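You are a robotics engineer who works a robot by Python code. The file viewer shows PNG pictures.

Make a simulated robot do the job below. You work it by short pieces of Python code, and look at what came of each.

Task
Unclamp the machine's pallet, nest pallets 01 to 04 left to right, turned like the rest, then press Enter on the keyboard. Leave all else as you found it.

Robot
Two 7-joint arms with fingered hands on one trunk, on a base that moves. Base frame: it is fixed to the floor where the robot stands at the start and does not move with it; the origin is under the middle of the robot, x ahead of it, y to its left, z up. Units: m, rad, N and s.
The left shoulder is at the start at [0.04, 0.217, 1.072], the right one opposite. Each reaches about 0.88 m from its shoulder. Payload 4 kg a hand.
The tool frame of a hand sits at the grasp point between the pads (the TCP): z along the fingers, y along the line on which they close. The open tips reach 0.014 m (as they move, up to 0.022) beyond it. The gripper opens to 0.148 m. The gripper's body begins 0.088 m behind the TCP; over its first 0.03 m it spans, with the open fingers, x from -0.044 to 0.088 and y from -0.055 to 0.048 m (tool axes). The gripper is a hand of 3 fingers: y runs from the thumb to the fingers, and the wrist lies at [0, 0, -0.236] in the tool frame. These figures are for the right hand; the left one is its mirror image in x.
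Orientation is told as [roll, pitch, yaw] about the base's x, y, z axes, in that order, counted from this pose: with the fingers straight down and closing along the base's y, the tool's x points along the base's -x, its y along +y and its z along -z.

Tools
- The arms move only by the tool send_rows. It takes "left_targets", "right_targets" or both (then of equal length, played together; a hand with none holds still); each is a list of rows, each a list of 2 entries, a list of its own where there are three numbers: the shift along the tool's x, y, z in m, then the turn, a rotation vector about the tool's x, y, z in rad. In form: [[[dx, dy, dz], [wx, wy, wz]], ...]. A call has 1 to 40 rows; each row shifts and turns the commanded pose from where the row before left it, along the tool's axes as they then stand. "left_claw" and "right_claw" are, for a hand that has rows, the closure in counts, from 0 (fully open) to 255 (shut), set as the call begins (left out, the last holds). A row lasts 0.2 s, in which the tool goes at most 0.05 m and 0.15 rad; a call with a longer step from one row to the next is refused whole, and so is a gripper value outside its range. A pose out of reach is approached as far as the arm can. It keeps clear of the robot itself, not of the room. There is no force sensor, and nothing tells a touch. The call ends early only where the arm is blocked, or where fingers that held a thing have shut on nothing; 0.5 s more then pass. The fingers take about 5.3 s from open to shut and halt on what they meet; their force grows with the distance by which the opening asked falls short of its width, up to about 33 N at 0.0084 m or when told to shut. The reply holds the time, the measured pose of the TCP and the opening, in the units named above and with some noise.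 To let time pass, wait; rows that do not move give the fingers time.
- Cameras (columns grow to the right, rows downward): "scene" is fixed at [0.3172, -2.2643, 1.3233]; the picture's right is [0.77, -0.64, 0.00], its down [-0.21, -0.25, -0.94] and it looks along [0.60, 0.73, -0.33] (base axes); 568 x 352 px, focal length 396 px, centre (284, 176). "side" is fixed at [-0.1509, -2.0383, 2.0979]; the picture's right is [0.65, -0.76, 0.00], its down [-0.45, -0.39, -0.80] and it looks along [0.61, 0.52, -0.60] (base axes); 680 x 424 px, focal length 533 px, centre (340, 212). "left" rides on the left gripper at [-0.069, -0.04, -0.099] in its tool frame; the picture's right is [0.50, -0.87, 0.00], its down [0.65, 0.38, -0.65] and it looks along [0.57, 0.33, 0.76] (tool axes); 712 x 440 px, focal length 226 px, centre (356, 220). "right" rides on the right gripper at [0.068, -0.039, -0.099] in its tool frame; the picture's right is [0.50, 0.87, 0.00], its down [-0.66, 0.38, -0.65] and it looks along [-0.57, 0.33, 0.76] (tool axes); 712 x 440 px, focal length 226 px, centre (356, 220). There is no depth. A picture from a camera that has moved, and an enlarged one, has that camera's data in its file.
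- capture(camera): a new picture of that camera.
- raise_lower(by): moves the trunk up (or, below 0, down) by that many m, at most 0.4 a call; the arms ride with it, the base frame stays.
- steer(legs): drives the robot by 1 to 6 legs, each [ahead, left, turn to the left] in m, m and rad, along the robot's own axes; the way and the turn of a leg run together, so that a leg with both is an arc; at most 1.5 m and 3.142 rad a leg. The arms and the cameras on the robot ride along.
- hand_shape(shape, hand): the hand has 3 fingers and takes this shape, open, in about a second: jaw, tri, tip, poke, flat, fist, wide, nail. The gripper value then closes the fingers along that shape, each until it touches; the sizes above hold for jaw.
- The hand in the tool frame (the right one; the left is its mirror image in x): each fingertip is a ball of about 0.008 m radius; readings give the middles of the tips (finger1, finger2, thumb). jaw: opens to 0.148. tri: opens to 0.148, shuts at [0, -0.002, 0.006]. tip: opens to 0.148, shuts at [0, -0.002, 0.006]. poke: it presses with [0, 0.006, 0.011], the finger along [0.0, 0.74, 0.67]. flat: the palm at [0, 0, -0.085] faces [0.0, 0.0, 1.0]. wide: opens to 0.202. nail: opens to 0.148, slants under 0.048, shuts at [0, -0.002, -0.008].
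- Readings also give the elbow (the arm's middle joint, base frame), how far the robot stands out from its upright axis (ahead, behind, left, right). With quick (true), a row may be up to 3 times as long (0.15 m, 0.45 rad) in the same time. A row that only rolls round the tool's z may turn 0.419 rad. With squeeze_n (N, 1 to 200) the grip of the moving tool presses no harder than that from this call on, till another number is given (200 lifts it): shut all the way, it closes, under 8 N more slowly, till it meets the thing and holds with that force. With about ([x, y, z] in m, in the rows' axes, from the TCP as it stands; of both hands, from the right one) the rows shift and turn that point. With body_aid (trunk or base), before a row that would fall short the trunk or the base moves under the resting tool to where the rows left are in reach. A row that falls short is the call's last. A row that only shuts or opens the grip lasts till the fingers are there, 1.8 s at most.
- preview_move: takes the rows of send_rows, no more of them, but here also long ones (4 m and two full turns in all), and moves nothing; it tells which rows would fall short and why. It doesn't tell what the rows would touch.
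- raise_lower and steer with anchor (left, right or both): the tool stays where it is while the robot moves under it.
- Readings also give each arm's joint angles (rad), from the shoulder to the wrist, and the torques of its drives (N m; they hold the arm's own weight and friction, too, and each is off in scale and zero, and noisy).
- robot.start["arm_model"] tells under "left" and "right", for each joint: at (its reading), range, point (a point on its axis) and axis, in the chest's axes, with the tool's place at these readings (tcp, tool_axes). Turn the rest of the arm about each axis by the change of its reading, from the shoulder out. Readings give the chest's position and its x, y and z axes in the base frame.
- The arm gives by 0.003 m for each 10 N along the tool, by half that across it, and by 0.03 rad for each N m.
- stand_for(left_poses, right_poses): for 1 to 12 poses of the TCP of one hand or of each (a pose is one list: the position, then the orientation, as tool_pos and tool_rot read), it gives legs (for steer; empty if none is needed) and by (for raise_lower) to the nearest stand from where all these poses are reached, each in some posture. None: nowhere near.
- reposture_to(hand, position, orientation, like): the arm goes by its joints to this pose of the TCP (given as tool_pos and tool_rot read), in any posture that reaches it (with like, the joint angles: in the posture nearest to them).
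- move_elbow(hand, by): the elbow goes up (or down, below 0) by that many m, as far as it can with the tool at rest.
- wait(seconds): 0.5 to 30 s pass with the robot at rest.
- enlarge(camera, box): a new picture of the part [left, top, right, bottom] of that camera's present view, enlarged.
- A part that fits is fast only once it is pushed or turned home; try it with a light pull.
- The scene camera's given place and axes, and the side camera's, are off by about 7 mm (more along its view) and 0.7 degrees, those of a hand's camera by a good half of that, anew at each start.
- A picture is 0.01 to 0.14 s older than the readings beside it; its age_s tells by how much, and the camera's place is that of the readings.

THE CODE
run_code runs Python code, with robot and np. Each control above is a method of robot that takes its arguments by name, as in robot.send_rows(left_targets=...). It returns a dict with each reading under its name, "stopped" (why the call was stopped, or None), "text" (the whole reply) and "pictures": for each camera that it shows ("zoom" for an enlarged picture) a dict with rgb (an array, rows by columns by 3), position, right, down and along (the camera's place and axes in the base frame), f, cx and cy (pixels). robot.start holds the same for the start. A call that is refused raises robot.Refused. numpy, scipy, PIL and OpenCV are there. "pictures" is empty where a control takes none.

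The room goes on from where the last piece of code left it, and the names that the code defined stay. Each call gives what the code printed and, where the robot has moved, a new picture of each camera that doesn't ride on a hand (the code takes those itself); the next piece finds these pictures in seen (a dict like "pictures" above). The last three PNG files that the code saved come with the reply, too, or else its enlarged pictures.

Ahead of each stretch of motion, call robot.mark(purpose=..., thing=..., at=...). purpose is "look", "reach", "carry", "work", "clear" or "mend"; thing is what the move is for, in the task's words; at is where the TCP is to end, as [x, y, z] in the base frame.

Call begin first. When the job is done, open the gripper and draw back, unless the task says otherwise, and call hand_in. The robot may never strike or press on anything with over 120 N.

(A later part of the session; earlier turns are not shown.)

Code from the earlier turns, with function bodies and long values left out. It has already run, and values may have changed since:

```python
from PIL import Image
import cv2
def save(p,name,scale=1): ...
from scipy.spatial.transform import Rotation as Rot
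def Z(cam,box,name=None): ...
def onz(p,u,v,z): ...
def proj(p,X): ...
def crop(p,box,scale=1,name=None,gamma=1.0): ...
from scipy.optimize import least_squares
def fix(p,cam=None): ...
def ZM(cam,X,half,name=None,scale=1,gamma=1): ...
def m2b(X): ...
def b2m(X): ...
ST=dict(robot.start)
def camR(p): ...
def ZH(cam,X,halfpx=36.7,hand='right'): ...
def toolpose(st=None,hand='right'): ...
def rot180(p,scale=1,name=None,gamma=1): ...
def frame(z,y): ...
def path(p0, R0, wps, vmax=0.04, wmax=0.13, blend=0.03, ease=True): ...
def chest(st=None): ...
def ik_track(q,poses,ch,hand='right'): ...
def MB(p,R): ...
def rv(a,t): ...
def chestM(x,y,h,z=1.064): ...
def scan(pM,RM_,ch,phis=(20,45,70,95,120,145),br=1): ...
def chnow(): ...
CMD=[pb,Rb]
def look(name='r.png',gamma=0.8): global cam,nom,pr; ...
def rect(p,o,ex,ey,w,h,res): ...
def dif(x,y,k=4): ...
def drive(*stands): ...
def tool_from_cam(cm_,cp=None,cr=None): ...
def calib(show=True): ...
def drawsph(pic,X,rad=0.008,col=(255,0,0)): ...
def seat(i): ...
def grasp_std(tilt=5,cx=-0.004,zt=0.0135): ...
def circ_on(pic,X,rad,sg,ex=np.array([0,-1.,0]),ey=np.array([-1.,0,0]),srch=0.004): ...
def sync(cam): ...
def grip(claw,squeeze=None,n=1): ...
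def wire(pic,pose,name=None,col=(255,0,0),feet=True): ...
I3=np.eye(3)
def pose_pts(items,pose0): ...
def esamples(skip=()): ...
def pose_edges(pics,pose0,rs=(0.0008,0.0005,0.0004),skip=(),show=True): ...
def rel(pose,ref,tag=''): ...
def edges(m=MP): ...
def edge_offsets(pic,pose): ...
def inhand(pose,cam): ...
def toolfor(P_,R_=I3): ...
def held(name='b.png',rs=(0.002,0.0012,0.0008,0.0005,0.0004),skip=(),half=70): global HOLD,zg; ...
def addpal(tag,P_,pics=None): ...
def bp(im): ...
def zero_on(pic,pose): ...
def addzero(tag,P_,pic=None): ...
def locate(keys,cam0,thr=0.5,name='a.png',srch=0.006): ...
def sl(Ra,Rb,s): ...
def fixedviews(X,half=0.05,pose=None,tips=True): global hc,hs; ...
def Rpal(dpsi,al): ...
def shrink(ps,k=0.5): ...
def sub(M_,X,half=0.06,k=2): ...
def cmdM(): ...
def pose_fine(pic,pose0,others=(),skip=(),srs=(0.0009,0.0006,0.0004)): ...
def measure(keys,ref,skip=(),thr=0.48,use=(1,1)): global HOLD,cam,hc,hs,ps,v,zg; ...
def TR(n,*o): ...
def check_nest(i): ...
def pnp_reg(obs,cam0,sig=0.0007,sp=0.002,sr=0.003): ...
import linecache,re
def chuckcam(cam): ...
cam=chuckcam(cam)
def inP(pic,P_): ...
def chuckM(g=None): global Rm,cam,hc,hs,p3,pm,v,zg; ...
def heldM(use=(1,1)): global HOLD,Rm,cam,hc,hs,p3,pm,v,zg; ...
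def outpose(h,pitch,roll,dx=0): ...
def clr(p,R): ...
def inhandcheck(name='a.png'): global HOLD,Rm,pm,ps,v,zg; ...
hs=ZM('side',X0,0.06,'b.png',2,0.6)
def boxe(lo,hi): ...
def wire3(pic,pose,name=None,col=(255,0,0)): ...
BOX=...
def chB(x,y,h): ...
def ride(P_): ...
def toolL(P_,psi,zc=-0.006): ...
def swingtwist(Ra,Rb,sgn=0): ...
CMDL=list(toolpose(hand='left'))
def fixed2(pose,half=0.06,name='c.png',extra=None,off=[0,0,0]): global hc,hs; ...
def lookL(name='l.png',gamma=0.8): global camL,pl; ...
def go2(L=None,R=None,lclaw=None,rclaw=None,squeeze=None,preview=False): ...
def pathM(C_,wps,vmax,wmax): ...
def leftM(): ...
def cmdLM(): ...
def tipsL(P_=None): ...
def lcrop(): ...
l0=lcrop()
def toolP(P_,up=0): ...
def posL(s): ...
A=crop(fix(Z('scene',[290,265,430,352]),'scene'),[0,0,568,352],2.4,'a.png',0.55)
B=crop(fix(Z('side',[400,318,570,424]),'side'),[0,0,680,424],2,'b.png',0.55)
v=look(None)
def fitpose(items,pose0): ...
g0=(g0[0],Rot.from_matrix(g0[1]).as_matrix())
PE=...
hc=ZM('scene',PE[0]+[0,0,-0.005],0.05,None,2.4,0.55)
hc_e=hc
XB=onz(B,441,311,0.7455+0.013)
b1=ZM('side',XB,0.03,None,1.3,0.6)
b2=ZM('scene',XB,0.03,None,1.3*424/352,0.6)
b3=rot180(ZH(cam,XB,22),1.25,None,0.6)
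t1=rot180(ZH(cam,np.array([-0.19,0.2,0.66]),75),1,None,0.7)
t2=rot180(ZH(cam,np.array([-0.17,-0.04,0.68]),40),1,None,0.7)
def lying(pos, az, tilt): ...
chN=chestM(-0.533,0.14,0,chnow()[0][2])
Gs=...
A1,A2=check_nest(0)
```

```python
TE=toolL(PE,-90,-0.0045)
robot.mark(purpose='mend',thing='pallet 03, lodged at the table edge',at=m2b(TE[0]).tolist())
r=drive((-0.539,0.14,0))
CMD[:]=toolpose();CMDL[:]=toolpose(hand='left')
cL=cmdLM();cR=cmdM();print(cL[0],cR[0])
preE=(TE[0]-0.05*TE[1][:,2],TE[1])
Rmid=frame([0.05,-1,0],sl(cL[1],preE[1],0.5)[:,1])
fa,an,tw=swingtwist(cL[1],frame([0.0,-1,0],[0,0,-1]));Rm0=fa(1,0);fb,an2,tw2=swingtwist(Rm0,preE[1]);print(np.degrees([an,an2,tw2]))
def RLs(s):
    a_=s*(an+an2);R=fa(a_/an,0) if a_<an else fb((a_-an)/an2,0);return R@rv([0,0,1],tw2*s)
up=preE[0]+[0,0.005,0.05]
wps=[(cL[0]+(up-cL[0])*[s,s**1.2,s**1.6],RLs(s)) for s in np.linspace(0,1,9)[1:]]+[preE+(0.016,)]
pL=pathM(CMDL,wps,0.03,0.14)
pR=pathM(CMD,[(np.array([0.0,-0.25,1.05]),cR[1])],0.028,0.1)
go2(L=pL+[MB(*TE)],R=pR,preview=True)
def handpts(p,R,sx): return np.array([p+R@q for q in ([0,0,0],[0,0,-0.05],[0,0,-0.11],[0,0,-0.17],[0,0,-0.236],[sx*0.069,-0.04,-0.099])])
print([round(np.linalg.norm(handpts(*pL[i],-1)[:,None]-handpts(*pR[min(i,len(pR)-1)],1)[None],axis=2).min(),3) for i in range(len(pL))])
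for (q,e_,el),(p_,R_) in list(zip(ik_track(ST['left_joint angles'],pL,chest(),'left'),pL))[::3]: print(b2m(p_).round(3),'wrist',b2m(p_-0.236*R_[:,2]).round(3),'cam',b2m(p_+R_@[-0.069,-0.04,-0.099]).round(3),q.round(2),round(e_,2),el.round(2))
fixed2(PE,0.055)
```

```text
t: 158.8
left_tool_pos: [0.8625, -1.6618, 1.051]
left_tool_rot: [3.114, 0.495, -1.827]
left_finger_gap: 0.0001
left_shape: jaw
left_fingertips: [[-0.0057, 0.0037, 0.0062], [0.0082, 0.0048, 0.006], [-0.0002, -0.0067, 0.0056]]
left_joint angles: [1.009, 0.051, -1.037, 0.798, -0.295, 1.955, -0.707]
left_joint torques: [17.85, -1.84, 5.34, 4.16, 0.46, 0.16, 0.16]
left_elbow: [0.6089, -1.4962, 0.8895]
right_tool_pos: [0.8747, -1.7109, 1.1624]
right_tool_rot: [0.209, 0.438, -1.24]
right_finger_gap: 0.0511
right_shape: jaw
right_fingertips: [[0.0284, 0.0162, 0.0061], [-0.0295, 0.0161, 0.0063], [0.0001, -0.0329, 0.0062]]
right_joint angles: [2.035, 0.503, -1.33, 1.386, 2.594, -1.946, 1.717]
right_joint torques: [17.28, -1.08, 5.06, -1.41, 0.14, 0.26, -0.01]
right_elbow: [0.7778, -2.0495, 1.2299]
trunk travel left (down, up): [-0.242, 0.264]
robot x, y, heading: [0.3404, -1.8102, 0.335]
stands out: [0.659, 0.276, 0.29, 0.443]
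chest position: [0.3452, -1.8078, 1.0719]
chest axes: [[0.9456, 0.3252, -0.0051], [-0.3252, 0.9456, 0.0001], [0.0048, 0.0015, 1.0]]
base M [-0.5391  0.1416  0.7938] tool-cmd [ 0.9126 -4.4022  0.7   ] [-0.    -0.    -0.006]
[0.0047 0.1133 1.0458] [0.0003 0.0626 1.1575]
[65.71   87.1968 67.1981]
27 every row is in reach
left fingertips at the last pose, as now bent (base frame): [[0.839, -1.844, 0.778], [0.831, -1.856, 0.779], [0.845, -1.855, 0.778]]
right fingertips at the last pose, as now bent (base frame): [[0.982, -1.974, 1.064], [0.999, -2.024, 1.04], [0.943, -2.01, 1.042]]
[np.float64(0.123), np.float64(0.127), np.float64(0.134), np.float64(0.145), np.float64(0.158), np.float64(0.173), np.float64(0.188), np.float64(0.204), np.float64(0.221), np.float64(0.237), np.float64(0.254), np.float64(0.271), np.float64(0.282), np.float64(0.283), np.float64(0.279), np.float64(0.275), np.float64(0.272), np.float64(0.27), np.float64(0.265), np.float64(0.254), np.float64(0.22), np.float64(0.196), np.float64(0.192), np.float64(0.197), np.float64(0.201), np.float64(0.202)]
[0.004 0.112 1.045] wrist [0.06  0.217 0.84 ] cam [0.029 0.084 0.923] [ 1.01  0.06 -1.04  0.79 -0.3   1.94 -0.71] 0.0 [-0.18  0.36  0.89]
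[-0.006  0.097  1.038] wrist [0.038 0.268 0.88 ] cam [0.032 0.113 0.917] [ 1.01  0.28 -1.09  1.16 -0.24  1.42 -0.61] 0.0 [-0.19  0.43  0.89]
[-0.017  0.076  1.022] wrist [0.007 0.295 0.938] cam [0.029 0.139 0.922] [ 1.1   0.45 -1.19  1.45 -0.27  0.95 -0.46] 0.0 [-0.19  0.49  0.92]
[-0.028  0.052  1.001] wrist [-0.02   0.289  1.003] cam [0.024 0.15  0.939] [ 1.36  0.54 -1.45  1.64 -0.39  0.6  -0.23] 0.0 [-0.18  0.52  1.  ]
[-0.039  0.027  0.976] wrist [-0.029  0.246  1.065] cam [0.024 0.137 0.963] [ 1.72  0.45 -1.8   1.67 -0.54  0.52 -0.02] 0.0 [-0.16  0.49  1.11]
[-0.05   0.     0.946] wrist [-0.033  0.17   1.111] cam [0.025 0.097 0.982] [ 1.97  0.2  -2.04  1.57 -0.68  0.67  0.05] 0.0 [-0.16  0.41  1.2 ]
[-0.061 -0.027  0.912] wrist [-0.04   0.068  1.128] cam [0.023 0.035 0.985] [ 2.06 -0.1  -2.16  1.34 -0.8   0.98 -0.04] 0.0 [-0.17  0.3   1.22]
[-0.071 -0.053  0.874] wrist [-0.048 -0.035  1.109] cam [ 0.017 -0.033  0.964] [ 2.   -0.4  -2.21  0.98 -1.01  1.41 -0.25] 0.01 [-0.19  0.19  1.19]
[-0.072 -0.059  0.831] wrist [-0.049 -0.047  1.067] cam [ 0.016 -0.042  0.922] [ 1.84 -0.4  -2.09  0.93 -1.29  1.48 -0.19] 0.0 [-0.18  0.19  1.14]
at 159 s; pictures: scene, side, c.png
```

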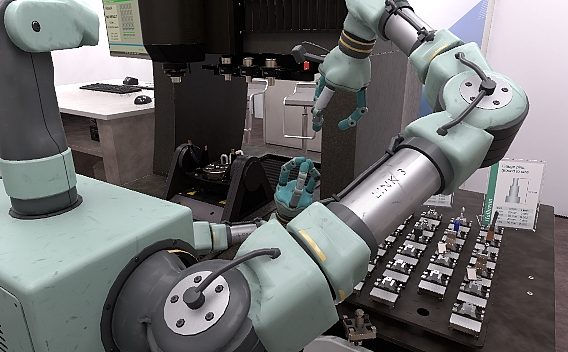

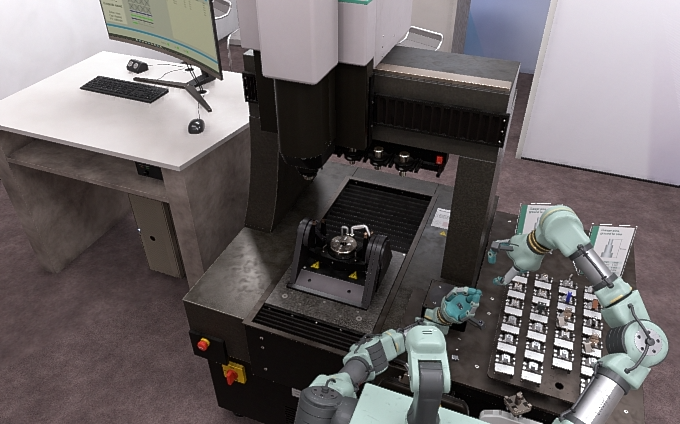

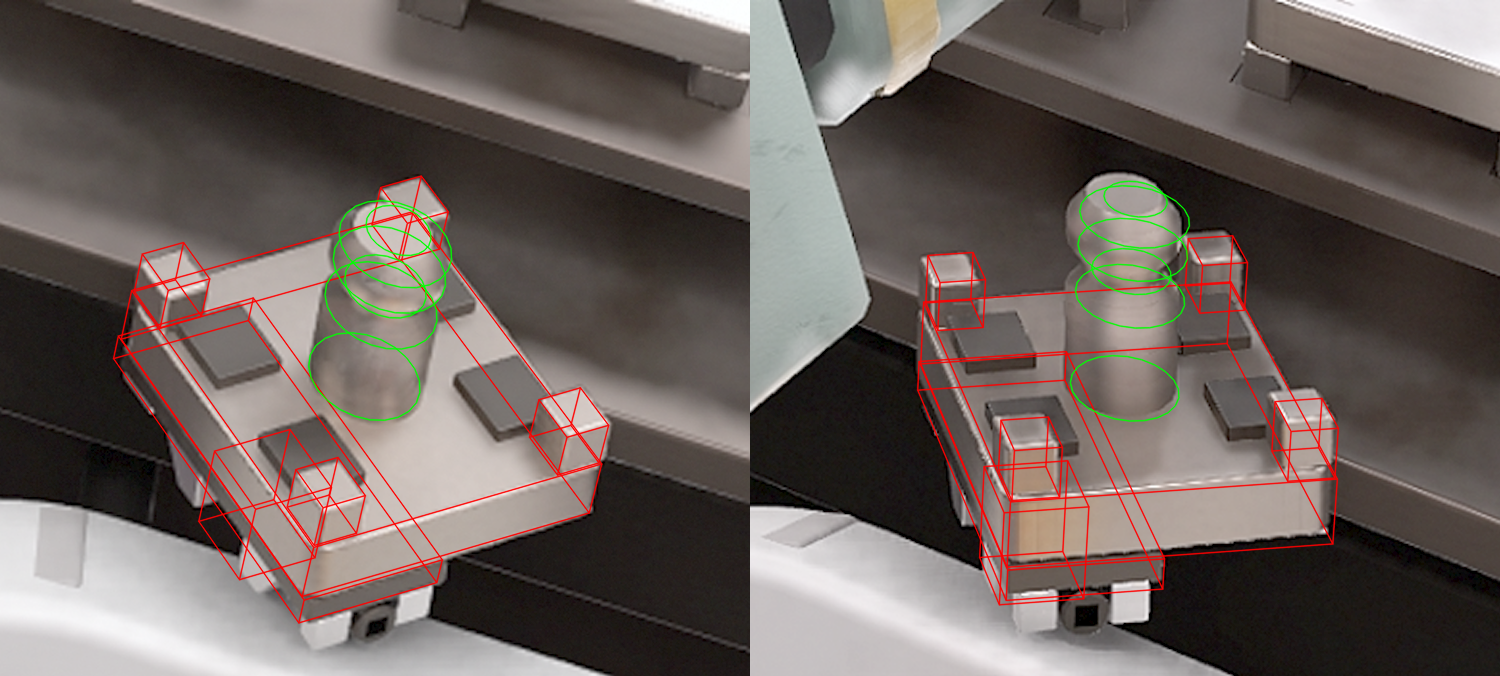

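```python
def f2(u,v): return (hs,(u+170,v)) if u<750 else (hc,(u-750+170,v))
def it2(X,u,v): q,uv=f2(u,v);return (q,X,uv)
PE1=fitpose([it2((0,0,-25.7),389,229),it2((22.3,-22.3,0),328,484),it2((-22.3,-22.3,0),573,411),it2((22.3,22.3,0),172,266),it2((-22.3,22.3,0),415,201),it2((13.9,-28,30),378,623),
 it2((0,0,-25.7),1125,190),it2((22.3,-22.3,0),1025,430),it2((-22.3,-22.3,0),1298,406),it2((22.3,22.3,0),949,269),it2((-22.3,22.3,0),1214,246),it2((13.9,-28,30),1087,614)],PE)
print(PE1[0]-PE[0],np.degrees(Rot.from_matrix(PE1[1]@PE[1].T).as_rotvec()));PE=PE1;print(PE)
BOXB=BOX;BOX=[b for i,b in enumerate(BOXB) if i!=2]
TE=toolL(PE,-90,-0.0045);preE=(TE[0]-0.043*TE[1][:,2],TE[1]);up=preE[0]+[0,0.012,0.04]
fb,an2,tw2=swingtwist(Rm0,preE[1])
wps=[(cL[0]+(up-cL[0])*[s,s**1.2,s**1.4],RLs(s)) for s in np.linspace(0,1,9)[1:]]+[preE+(0.016,)]
pL=pathM(CMDL,wps,0.03,0.145)
r=go2(L=pL,R=pR,lclaw=195)
fixed2(PE,0.06,extra=tipsL(cmdLM()),off=[0,0,0.015])
vl=lookL(None);zl=rot180(ZH(camL,PE[0]-0.015*PE[1][:,2],80,'left'),2,'a.png',0.7)
```

```text
res [ 2.  0. -0. -1.  0. -2.  2.  5. -1. -1. -6.  1. -1.  2. -0. -1.  3. -2.  3.  0. -0. -0. -2.  1.]
[-0.0017  0.0004  0.002 ] [-2.3279 -0.0501 -0.1512]
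(array([-0.0793, -0.0615,  0.769 ]), array([[-0.6217,  0.7776, -0.0943],
       [ 0.7832,  0.6154, -0.089 ],
       [-0.0111, -0.1292, -0.9916]]))
rows 25 t 165.1 stopped None
  left err mm [-0.9  3.3  0.8] [-0.0007 -0.0018  0.0018] q [1.843, -0.346, -2.08, 1.049, -1.278, 1.37, -0.113] tips [[-0.0224, 0.0137, 0.0052], [0.0214, 0.0113, 0.0059], [0.0, -0.0248, 0.0064]] tq [17.44, 0.85, 6.55, -3.4, 0.18, -0.02, 0.06] elbow [-0.1731  0.2129  1.146 ]
  right err mm [-0.5  0.2 -0.6] [-0.001  -0.0009 -0.0044] q [1.801, 1.047, -1.257, 1.292, 2.658, -2.171, 1.189] tips [[0.0284, 0.0162, 0.0061], [-0.0295, 0.0161, 0.0063], [0.0001, -0.0329, 0.0062]] tq [14.15, -3.59, 4.96, 0.09, 0.31, 0.3, 0.01] elbow [-0.2965 -0.3778  1.1229]
at 165 s; pictures: scene, side, c.png, a.png
```

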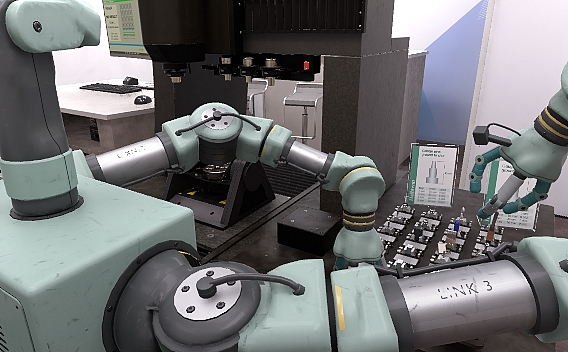

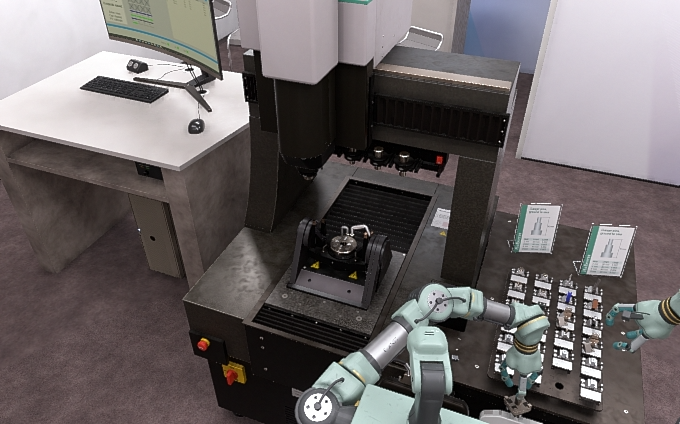

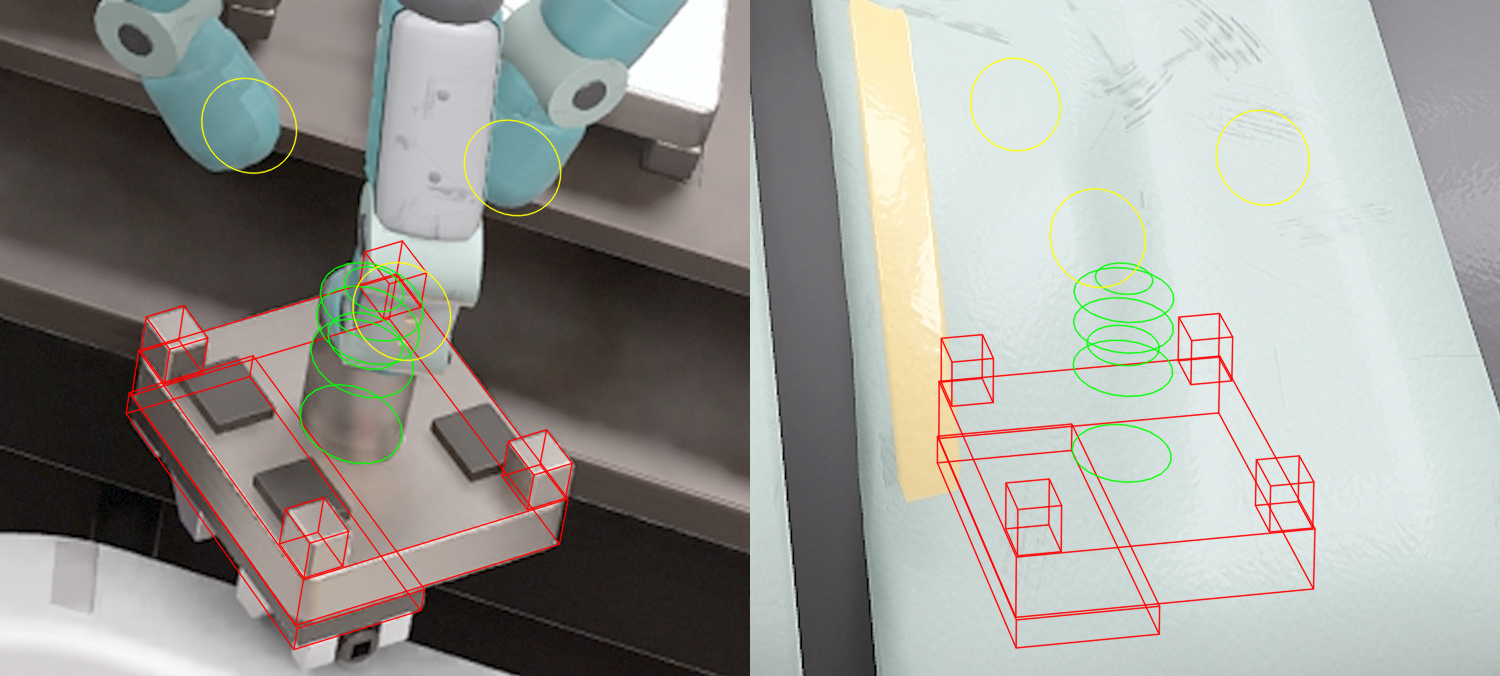

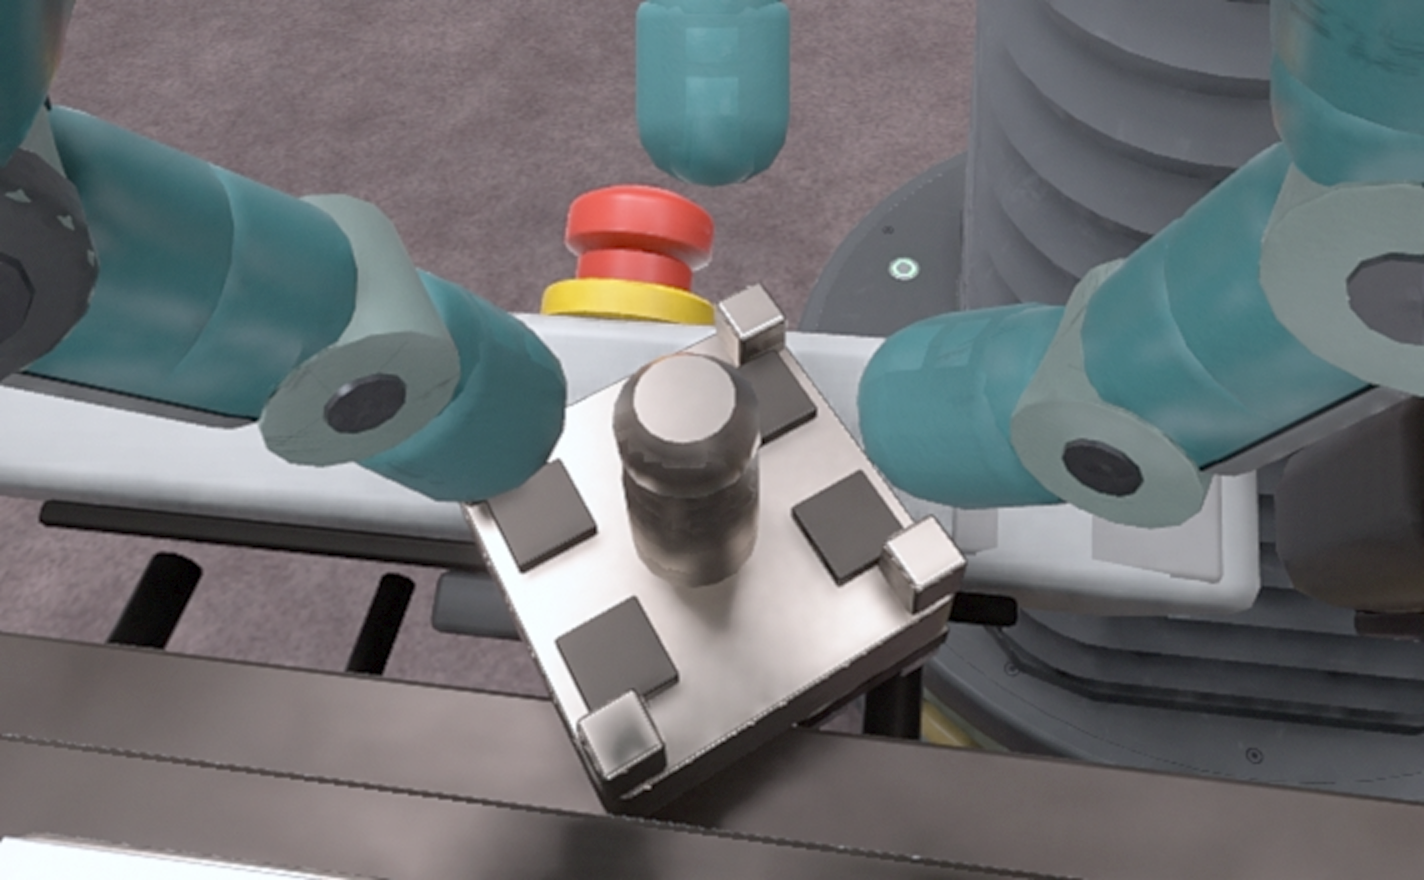

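```python
def camframe(pic): return dict(pic,position=np.zeros(3),right=np.array([-1.,0,0]),down=np.array([0,-1.,0]),along=np.array([0,0,1.]))
CRL=np.array([[0.5,0.65,0.57],[-0.866,0.38,0.33],[0,-0.65,0.76]]);U_,_,V_=np.linalg.svd(CRL);CRL=U_@V_;CPL=np.array([-0.069,-0.04,-0.099])
def toolframeL(pic,cp): return dict(pic,position=cp,right=-CRL[:,0],down=-CRL[:,1],along=CRL[:,2])
q0=toolframeL(l0,CPL)
P0=fitpose([(q0,(22.3,22.3,0),(249,197)),(q0,(-22.3,22.3,0),(432,200)),(q0,(22.3,-22.3,0),(225,365)),(q0,(-22.3,-22.3,0),(449,367)),(q0,(0,0,-25.7),(338,199))],(np.array([0,0,0.0105]),rv([0,0,1],np.radians(-60))))
g_=P0[0]+P0[1]@[0,0,-0.007];print(g_,np.degrees(Rot.from_matrix(P0[1]).as_rotvec()))
CPL2=CPL-(g_-[0,0.0003,0.0037]);print(CPL2)
q1=toolframeL(zl,CPL2)
P1=fitpose([(q1,(22.3,-22.3,0),(751,311)),(q1,(22.3,22.3,0),(923,552)),(q1,(-22.3,22.3,0),(621,733)),(q1,(0,0,-25.7),(684,398))],(np.array([0,0,0.0535]),rv([0,0,1],np.radians(90))))
print('grip point in tool',(P1[0]+P1[1]@[0,0,-0.0045])*1000,np.degrees(Rot.from_matrix(P1[1]).as_rotvec()))
print('M offset',cmdLM()[1]@(P1[0]+P1[1]@[0,0,-0.0045]-[0,0,0.049])*1000)
w_=wire3(q1,P1)
for t_ in ST['left_fingertips']: drawsph(w_,np.array(t_),0.008,(255,255,0))
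save(w_,'a.png')
```

```text
res [ 1.  0. -1. -1.  0.  1. -1.  1.  0. -1.]
[ 0.0012 -0.0037  0.0083] [ -0.0341   1.2082 -59.8294]
[-0.0702 -0.036  -0.1036]
res [-0.  0.  1. -0. -1. -0.  0.  1.]
grip point in tool [ 1.8512 -2.8379 46.383 ] [-0.3187  0.6861 89.545 ]
M offset [ 0.5717 -3.1289  2.8658]
at 165 s; pictures: a.png
```

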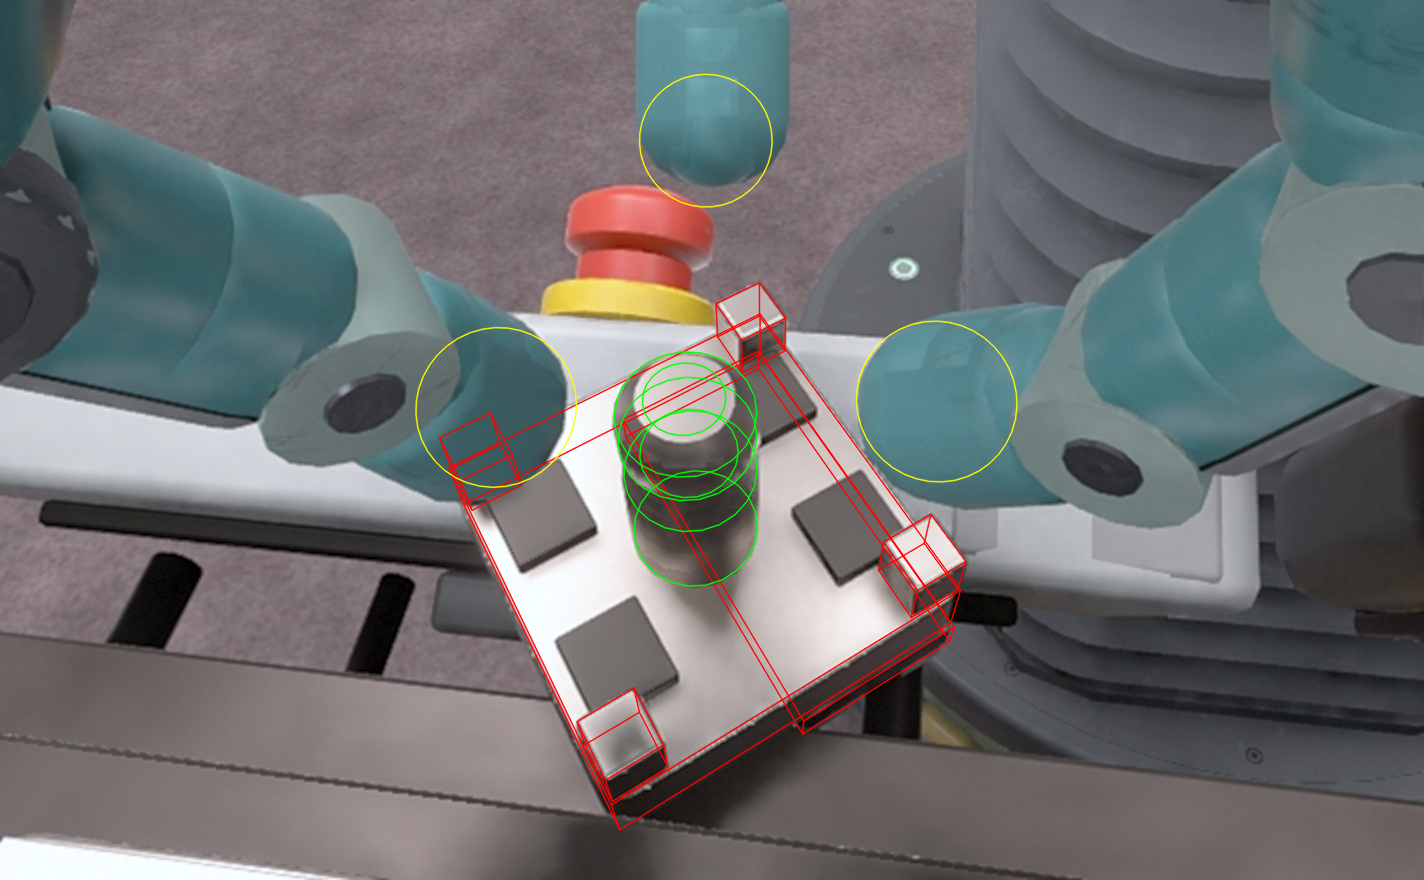

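```python
CPL2=CPL2+[0,0,0.0016]
dL=np.array([0.0006,-0.0032,0.0004])
t_=toolL(PE,-90,-0.0097)
r=go2(L=pathM(CMDL,[(t_[0]+dL-0.028*t_[1][:,2],t_[1]),(t_[0]+dL,t_[1])],0.007,0.1),lclaw=201,squeeze=30)
hs=ZM('side',PE[0]+[0,0,0.005],0.05,None,2,0.6);w_=wire3(hs,PE)
for t_ in tipsL(): drawsph(w_,t_,0.008,(255,255,0))
save(w_,'c.png')
vl=lookL(None);zl=rot180(ZH(camL,PE[0]-0.005*PE[1][:,2],80,'left'),2,None,0.7);q1=toolframeL(zl,CPL2)
w_=wire3(q1,(np.array([0,0,0.0157]),rv([0,0,1],np.radians(90))))
for t_ in ST['left_fingertips']: drawsph(w_,np.array(t_),0.008,(255,255,0))
save(w_,'a.png')
```

```text
rows 8 t 167.2 stopped None
  left err mm [-0.3  1.6  1.2] [-0.0007 -0.0018  0.0018] q [1.744, -0.363, -2.065, 1.019, -1.374, 1.354, -0.079] tips [[-0.0195, 0.0122, 0.0056], [0.02, 0.0121, 0.0061], [0.0, -0.0239, 0.006]] tq [16.44, 0.02, 7.07, -2.21, 0.11, -0.06, 0.2] elbow [-0.169   0.2057  1.1112]
at 167 s; pictures: scene, side, c.png, a.png
```

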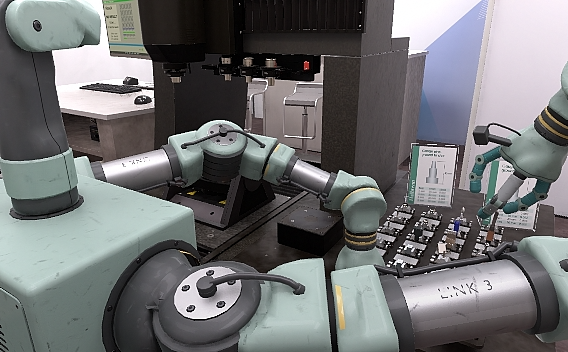

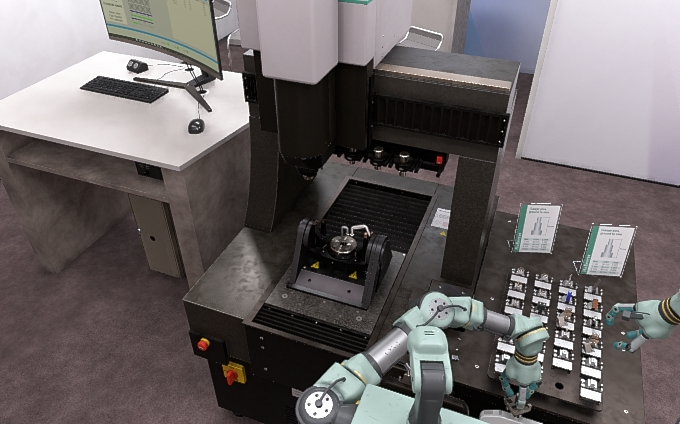

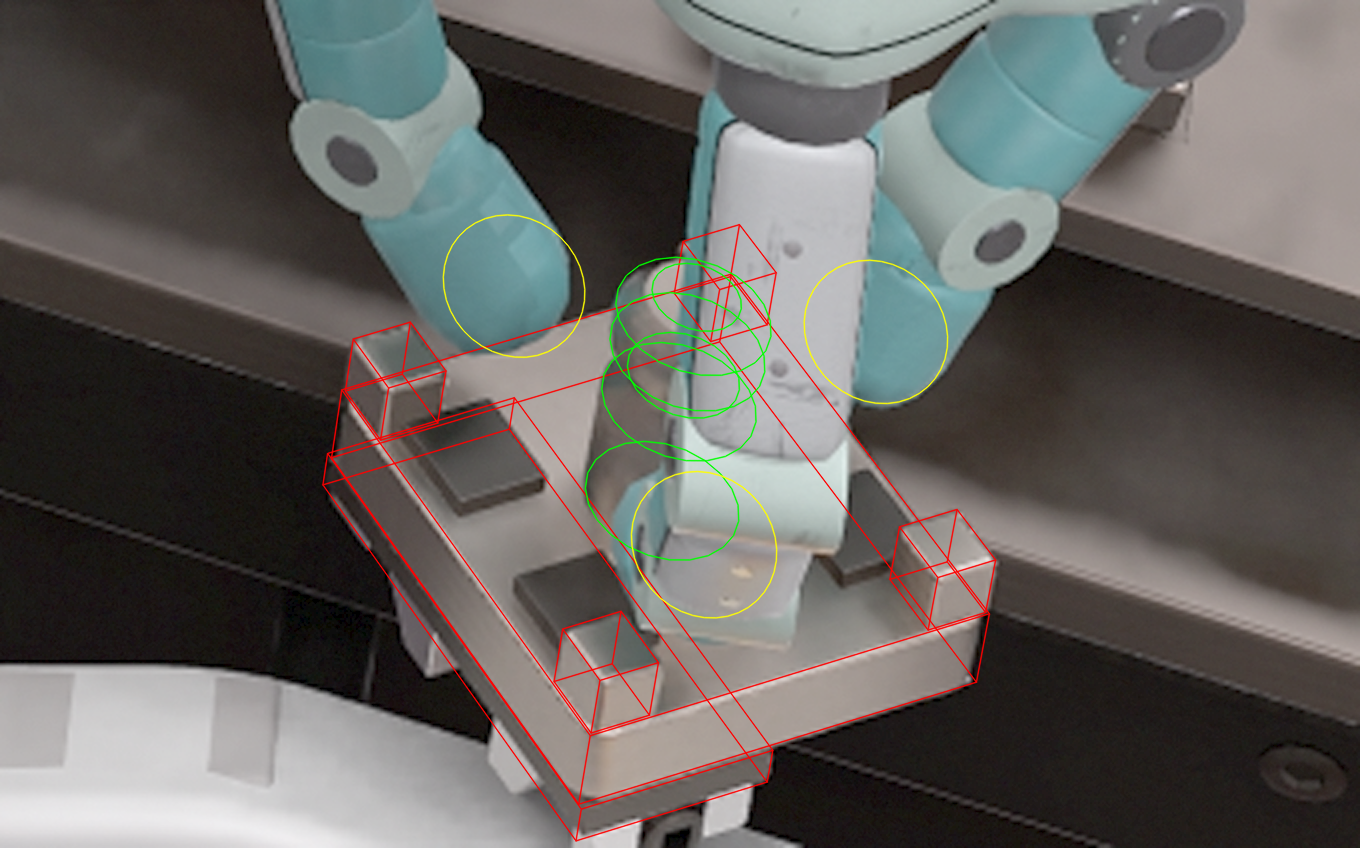

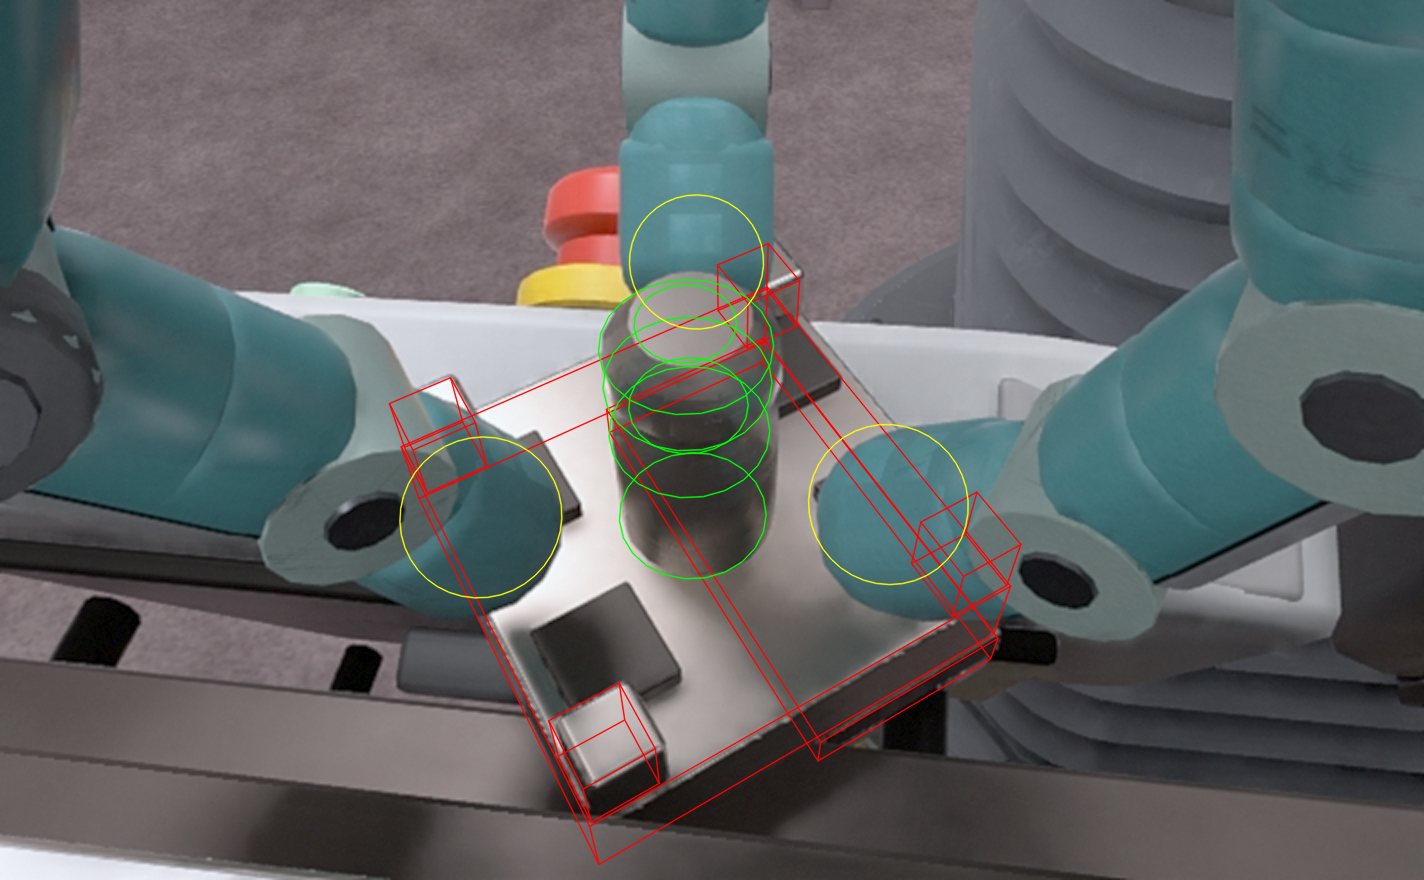

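```python
r=go2(L=[tuple(CMDL)],lclaw=255,squeeze=30)
l0=lcrop();tp=np.array(ST['left_fingertips']);print(np.linalg.norm(tp[:,:2],axis=1))
if np.linalg.norm(tp[:,:2],axis=1).mean()>0.0095:
    c0_=cmdLM()
    robot.mark(purpose='mend',thing='pallet 03, carried back onto the table',at=m2b([0.035,0.24,0.80]).tolist())
    r=go2(L=pathM(CMDL,[(c0_[0]+[-0.002,0.0,0.012],c0_[1])],0.004,0.1))
l1=lcrop()
hs=ZM('side',PE[0]+[0,0,0.005],0.05,None,1.037,0.6)
Image.fromarray(np.vstack([np.hstack([l0['rgb'],l1['rgb']]),np.hstack([cv2.resize(hs['rgb'],(712,440)),np.dstack([l0['rgb'][...,0],l1['rgb'][...,0],l1['rgb'][...,0]])])])).save('a.png')
```

```text
rows 1 t 169.5 stopped None
  left err mm [-1.1  0.9 -0.9] [-0.0004  0.001   0.0015] q [1.744, -0.363, -2.065, 1.021, -1.374, 1.353, -0.075] tips [[-0.0118, 0.006, 0.0057], [0.0129, 0.0077, 0.0052], [0.0001, -0.0132, 0.0047]] tq [18.6, 0.71, 7.96, -3.25, 0.26, 0.12, 0.05] elbow [-0.169   0.2057  1.1112]
[0.0132 0.015  0.0132]
rows 6 t 171.0 stopped None
  left err mm [-1.5  0.7  0.5] [-0.0007 -0.0018  0.0008] q [1.77, -0.358, -2.051, 1.037, -1.368, 1.367, -0.073] tips [[-0.0122, 0.0069, 0.0055], [0.0129, 0.0077, 0.0052], [0.0003, -0.0117, 0.0051]] tq [18.68, 1.01, 8.5, -3.35, 0.27, 0.05, 0.11] elbow [-0.171   0.2058  1.1177]
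at 171 s; pictures: scene, side, a.png
```

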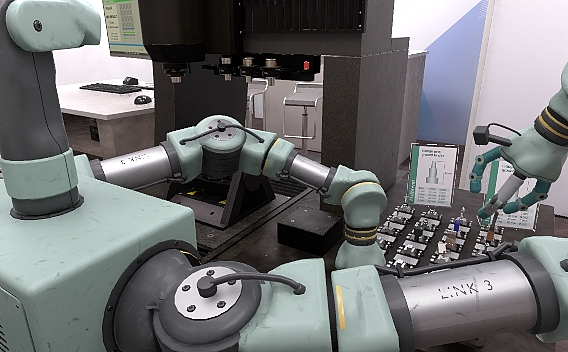

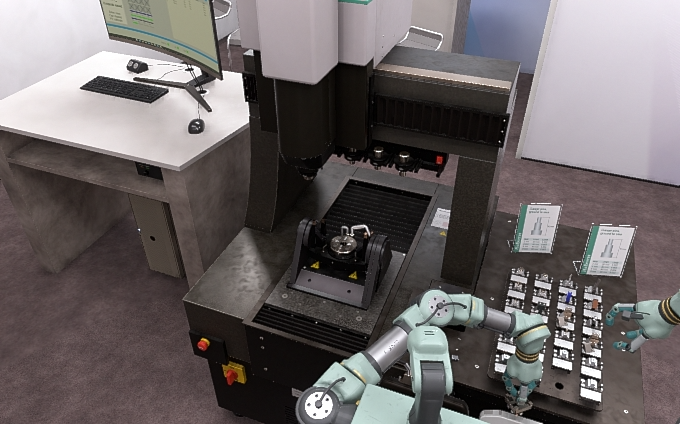

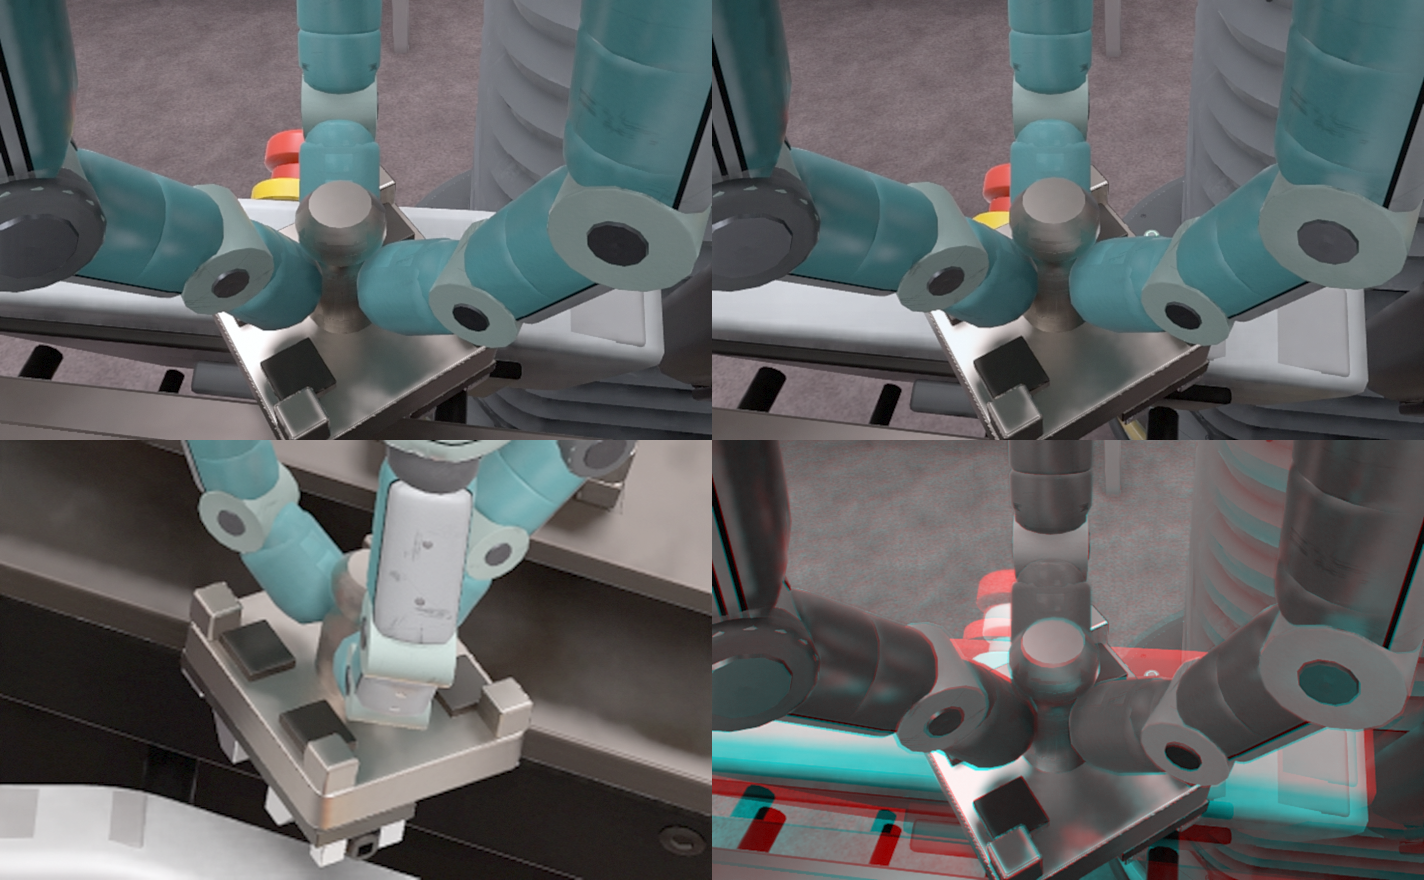

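```python
AZ=100;dA=np.array([np.cos(np.radians(AZ)),np.sin(np.radians(AZ)),0]);POS=np.array([0.038,0.25,0.7455]);JP=POS-0.0378*dA
def Rt(t): return rv([0,0,1],np.radians(AZ+180))@rv([0,1,0],np.radians(t))
def rollL(tp,th,hover):
    R=Rt(tp);P_=JP+[0,0,hover]-R@[0.0243,0,0.0372];Rh=Rt(th)@rv([0,0,1],np.radians(-90))
    return P_+R@[0,0,-0.0115]-0.0052*Rh[:,2],Rh
c0_=cmdLM();e_=rollL(168,168,0.006)
wps=[(c0_[0]+[-0.006,0.004,0.022],c0_[1],0.007),(np.array([-0.088,0.06,0.826]),sl(c0_[1],e_[1],0.25)),(np.array([-0.06,0.125,0.826]),sl(c0_[1],e_[1],0.5)),(e_[0]+[-0.012,-0.005,0.012],e_[1]),e_+(0.006,)]
pL=pathM(CMDL,wps,0.014,0.05)
roll=[rollL(155,154,0.003),rollL(140,137,0.001),rollL(125,125,0),rollL(112,118,-0.0005),rollL(101,114,-0.001)]
pr_=path(*pL[-1],[MB(*w) for w in roll],0.02,0.14)
go2(L=pL[1::2]+pr_,preview=True);print(len(pL))
for (q,e2,el),(p_,R_) in list(zip(ik_track(ST['left_joint angles'],pL+pr_,chest(),'left'),pL+pr_))[::-4]: print(b2m(p_).round(3),'wrist',b2m(p_-0.236*R_[:,2]).round(3),'cam',b2m(p_+R_@[-0.069,-0.04,-0.099]).round(3),q.round(2),round(e2,2),el.round(2))
r=go2(L=pL)
l2=lcrop()
pl_,Rl_=leftM();PG=(pl_+Rl_@[0,0,0.0052+0.0115],Rl_@rv([0,0,1],np.radians(90)))
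fixed2(PG,0.06,off=[0,0,-0.01])
Image.fromarray(np.hstack([l2['rgb'],np.dstack([l1['rgb'][...,0],l2['rgb'][...,0],l2['rgb'][...,0]])])).save('a.png')
```

```text
24 every row is in reach
left fingertips at the last pose, as now bent (base frame): [[0.855, -1.507, 0.778], [0.833, -1.519, 0.778], [0.849, -1.52, 0.796]]
31
[0.036 0.26  0.78 ] wrist [-0.001  0.473  0.876] cam [0.091 0.345 0.857] [ 1.12  0.78 -1.42  1.34 -0.87  0.94 -1.75] 0.0 [-0.24  0.59  0.95]
[0.042 0.229 0.802] wrist [0.014 0.389 0.975] cam [0.103 0.28  0.902] [ 1.52  0.67 -1.79  1.47 -1.22  0.87 -1.15] 0.0 [-0.2   0.56  1.05]
[0.046 0.202 0.809] wrist [0.036 0.259 1.039] cam [0.117 0.2   0.915] [ 1.78  0.33 -2.08  1.35 -1.43  1.16 -0.87] 0.0 [-0.15  0.45  1.13]
[0.039 0.197 0.817] wrist [0.03  0.246 1.049] cam [0.11  0.191 0.923] [ 1.82  0.3  -2.09  1.37 -1.44  1.18 -0.84] 0.0 [-0.15  0.44  1.14]
[0.002 0.171 0.823] wrist [-0.002  0.214  1.056] cam [0.078 0.169 0.926] [ 1.86  0.27 -2.1   1.5  -1.47  1.17 -0.59] 0.0 [-0.15  0.43  1.16]
[-0.042  0.139  0.825] wrist [-0.039  0.174  1.059] cam [0.038 0.142 0.924] [ 1.89  0.21 -2.09  1.61 -1.48  1.15 -0.3 ] 0.0 [-0.15  0.41  1.17]
[-0.073  0.096  0.826] wrist [-0.064  0.126  1.061] cam [0.011 0.104 0.922] [ 1.9   0.1  -2.07  1.62 -1.47  1.17 -0.1 ] 0.0 [-0.15  0.37  1.18]
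[-0.088  0.044  0.825] wrist [-0.073  0.07   1.06 ] cam [-0.002  0.058  0.918] [ 1.89 -0.03 -2.04  1.52 -1.43  1.21  0.  ] 0.0 [-0.15  0.32  1.17]
[-0.086 -0.01   0.822] wrist [-0.068  0.013  1.057] cam [0.001 0.007 0.913] [ 1.85 -0.19 -2.03  1.31 -1.39  1.29 -0.02] 0.0 [-0.15  0.26  1.15]
[-0.084 -0.058  0.816] wrist [-0.062 -0.037  1.051] cam [ 0.004 -0.039  0.906] [ 1.8  -0.34 -2.03  1.07 -1.36  1.38 -0.07] 0.0 [-0.17  0.21  1.13]
rows 31 t 178.1 stopped None
  left err mm [-0.9  2.5  2.5] [ 0.0034 -0.0038 -0.0035] q [1.805, 0.307, -2.08, 1.358, -1.464, 1.194, -0.845] tips [[-0.0122, 0.0069, 0.0055], [0.013, 0.0081, 0.0049], [0.0, -0.0129, 0.0036]] tq [20.22, -1.5, 10.28, -3.25, 0.2, -0.15, 0.09] elbow [-0.1506  0.4455  1.1375]
at 178 s; pictures: scene, side, c.png, a.png
```

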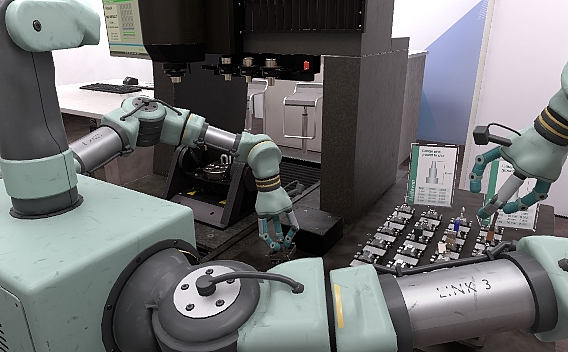

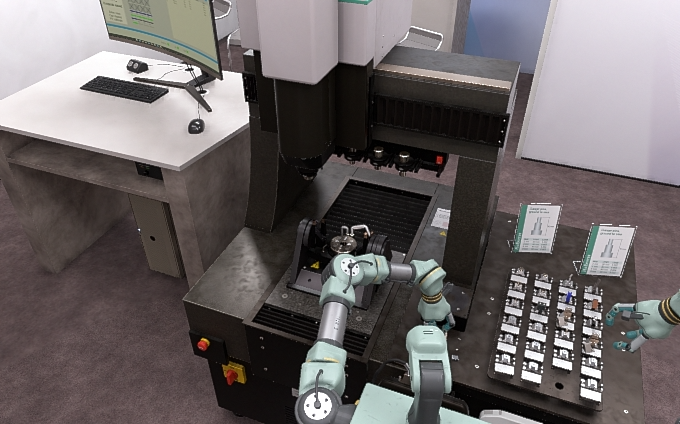

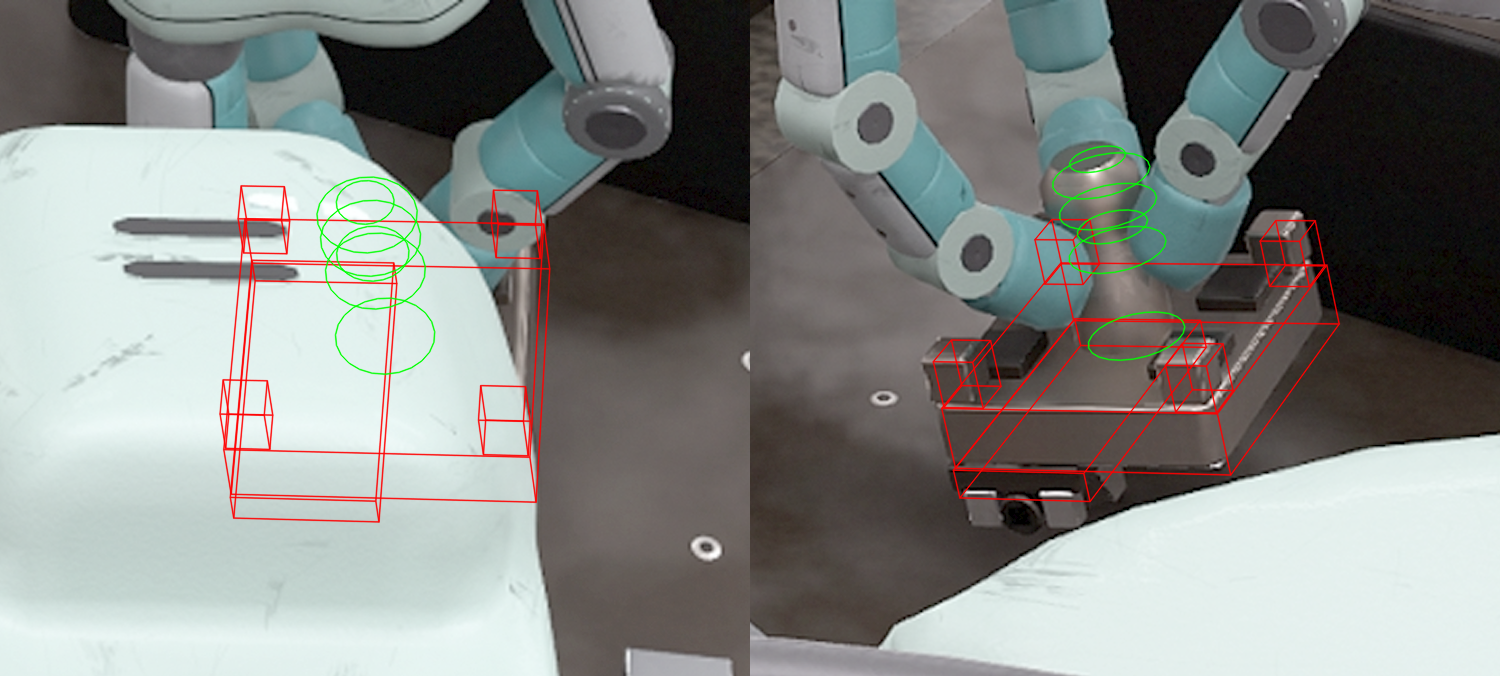

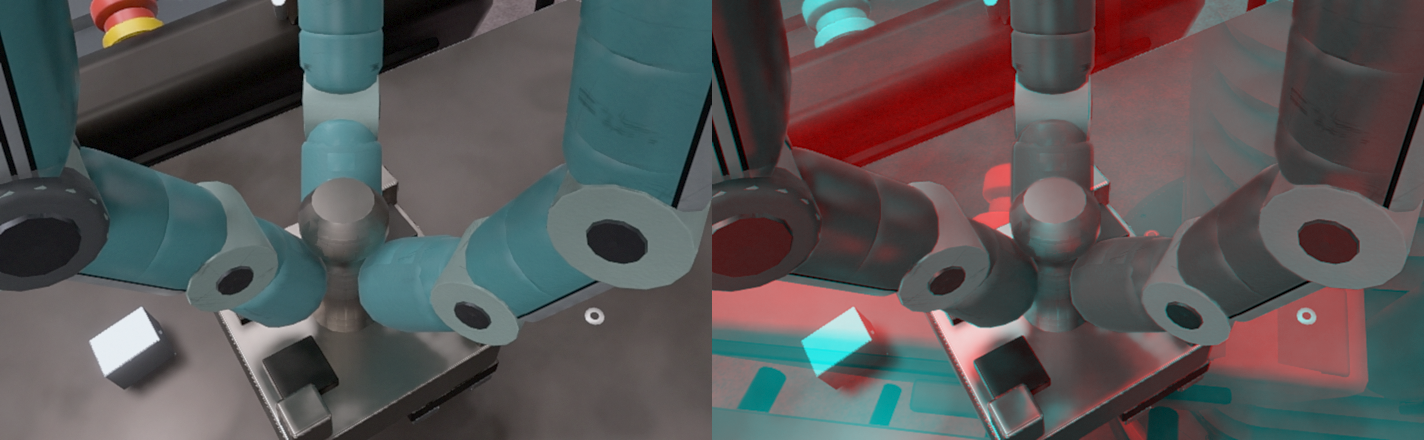

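```python
dz=np.array([0,0,-0.0013])
roll=[rollL(157,156,0.002),rollL(140,138,0.0005),rollL(125,126,0),rollL(112,118.5,0),rollL(101,114,0)]
robot.mark(purpose='mend',thing='pallet 03, rolled onto its side on the table',at=m2b(roll[-1][0]).tolist())
r=go2(L=pathM(CMDL,[(p+dz,R) for p,R in roll],0.006,0.065))
l3=lcrop();R_=Rt(101);PG=(JP-R_@[0.0243,0,0.0372],R_)
hc=ZM('scene',PG[0]+[0,0.015,0],0.06,None,2.4,0.55);w_=wire3(hc,PG)
for t_ in tipsL(): drawsph(w_,t_,0.008,(255,255,0))
save(w_,'c.png')
Image.fromarray(np.hstack([l3['rgb'],np.dstack([l2['rgb'][...,0],l3['rgb'][...,0],l3['rgb'][...,0]])])).save('a.png')
```

```text
rows 18 t 182.2 stopped None
  left err mm [-1.4  1.7  4.1] [-0.0071 -0.0046 -0.0025] q [1.115, 0.792, -1.401, 1.37, -0.888, 0.929, -1.728] tips [[-0.0122, 0.0069, 0.0055], [0.013, 0.0069, 0.0046], [0.0003, -0.0109, 0.0049]] tq [13.81, 1.51, 7.15, 0.58, 0.0, -0.09, 0.11] elbow [-0.2484  0.5999  0.9497]
at 182 s; pictures: scene, side, c.png, a.png
```

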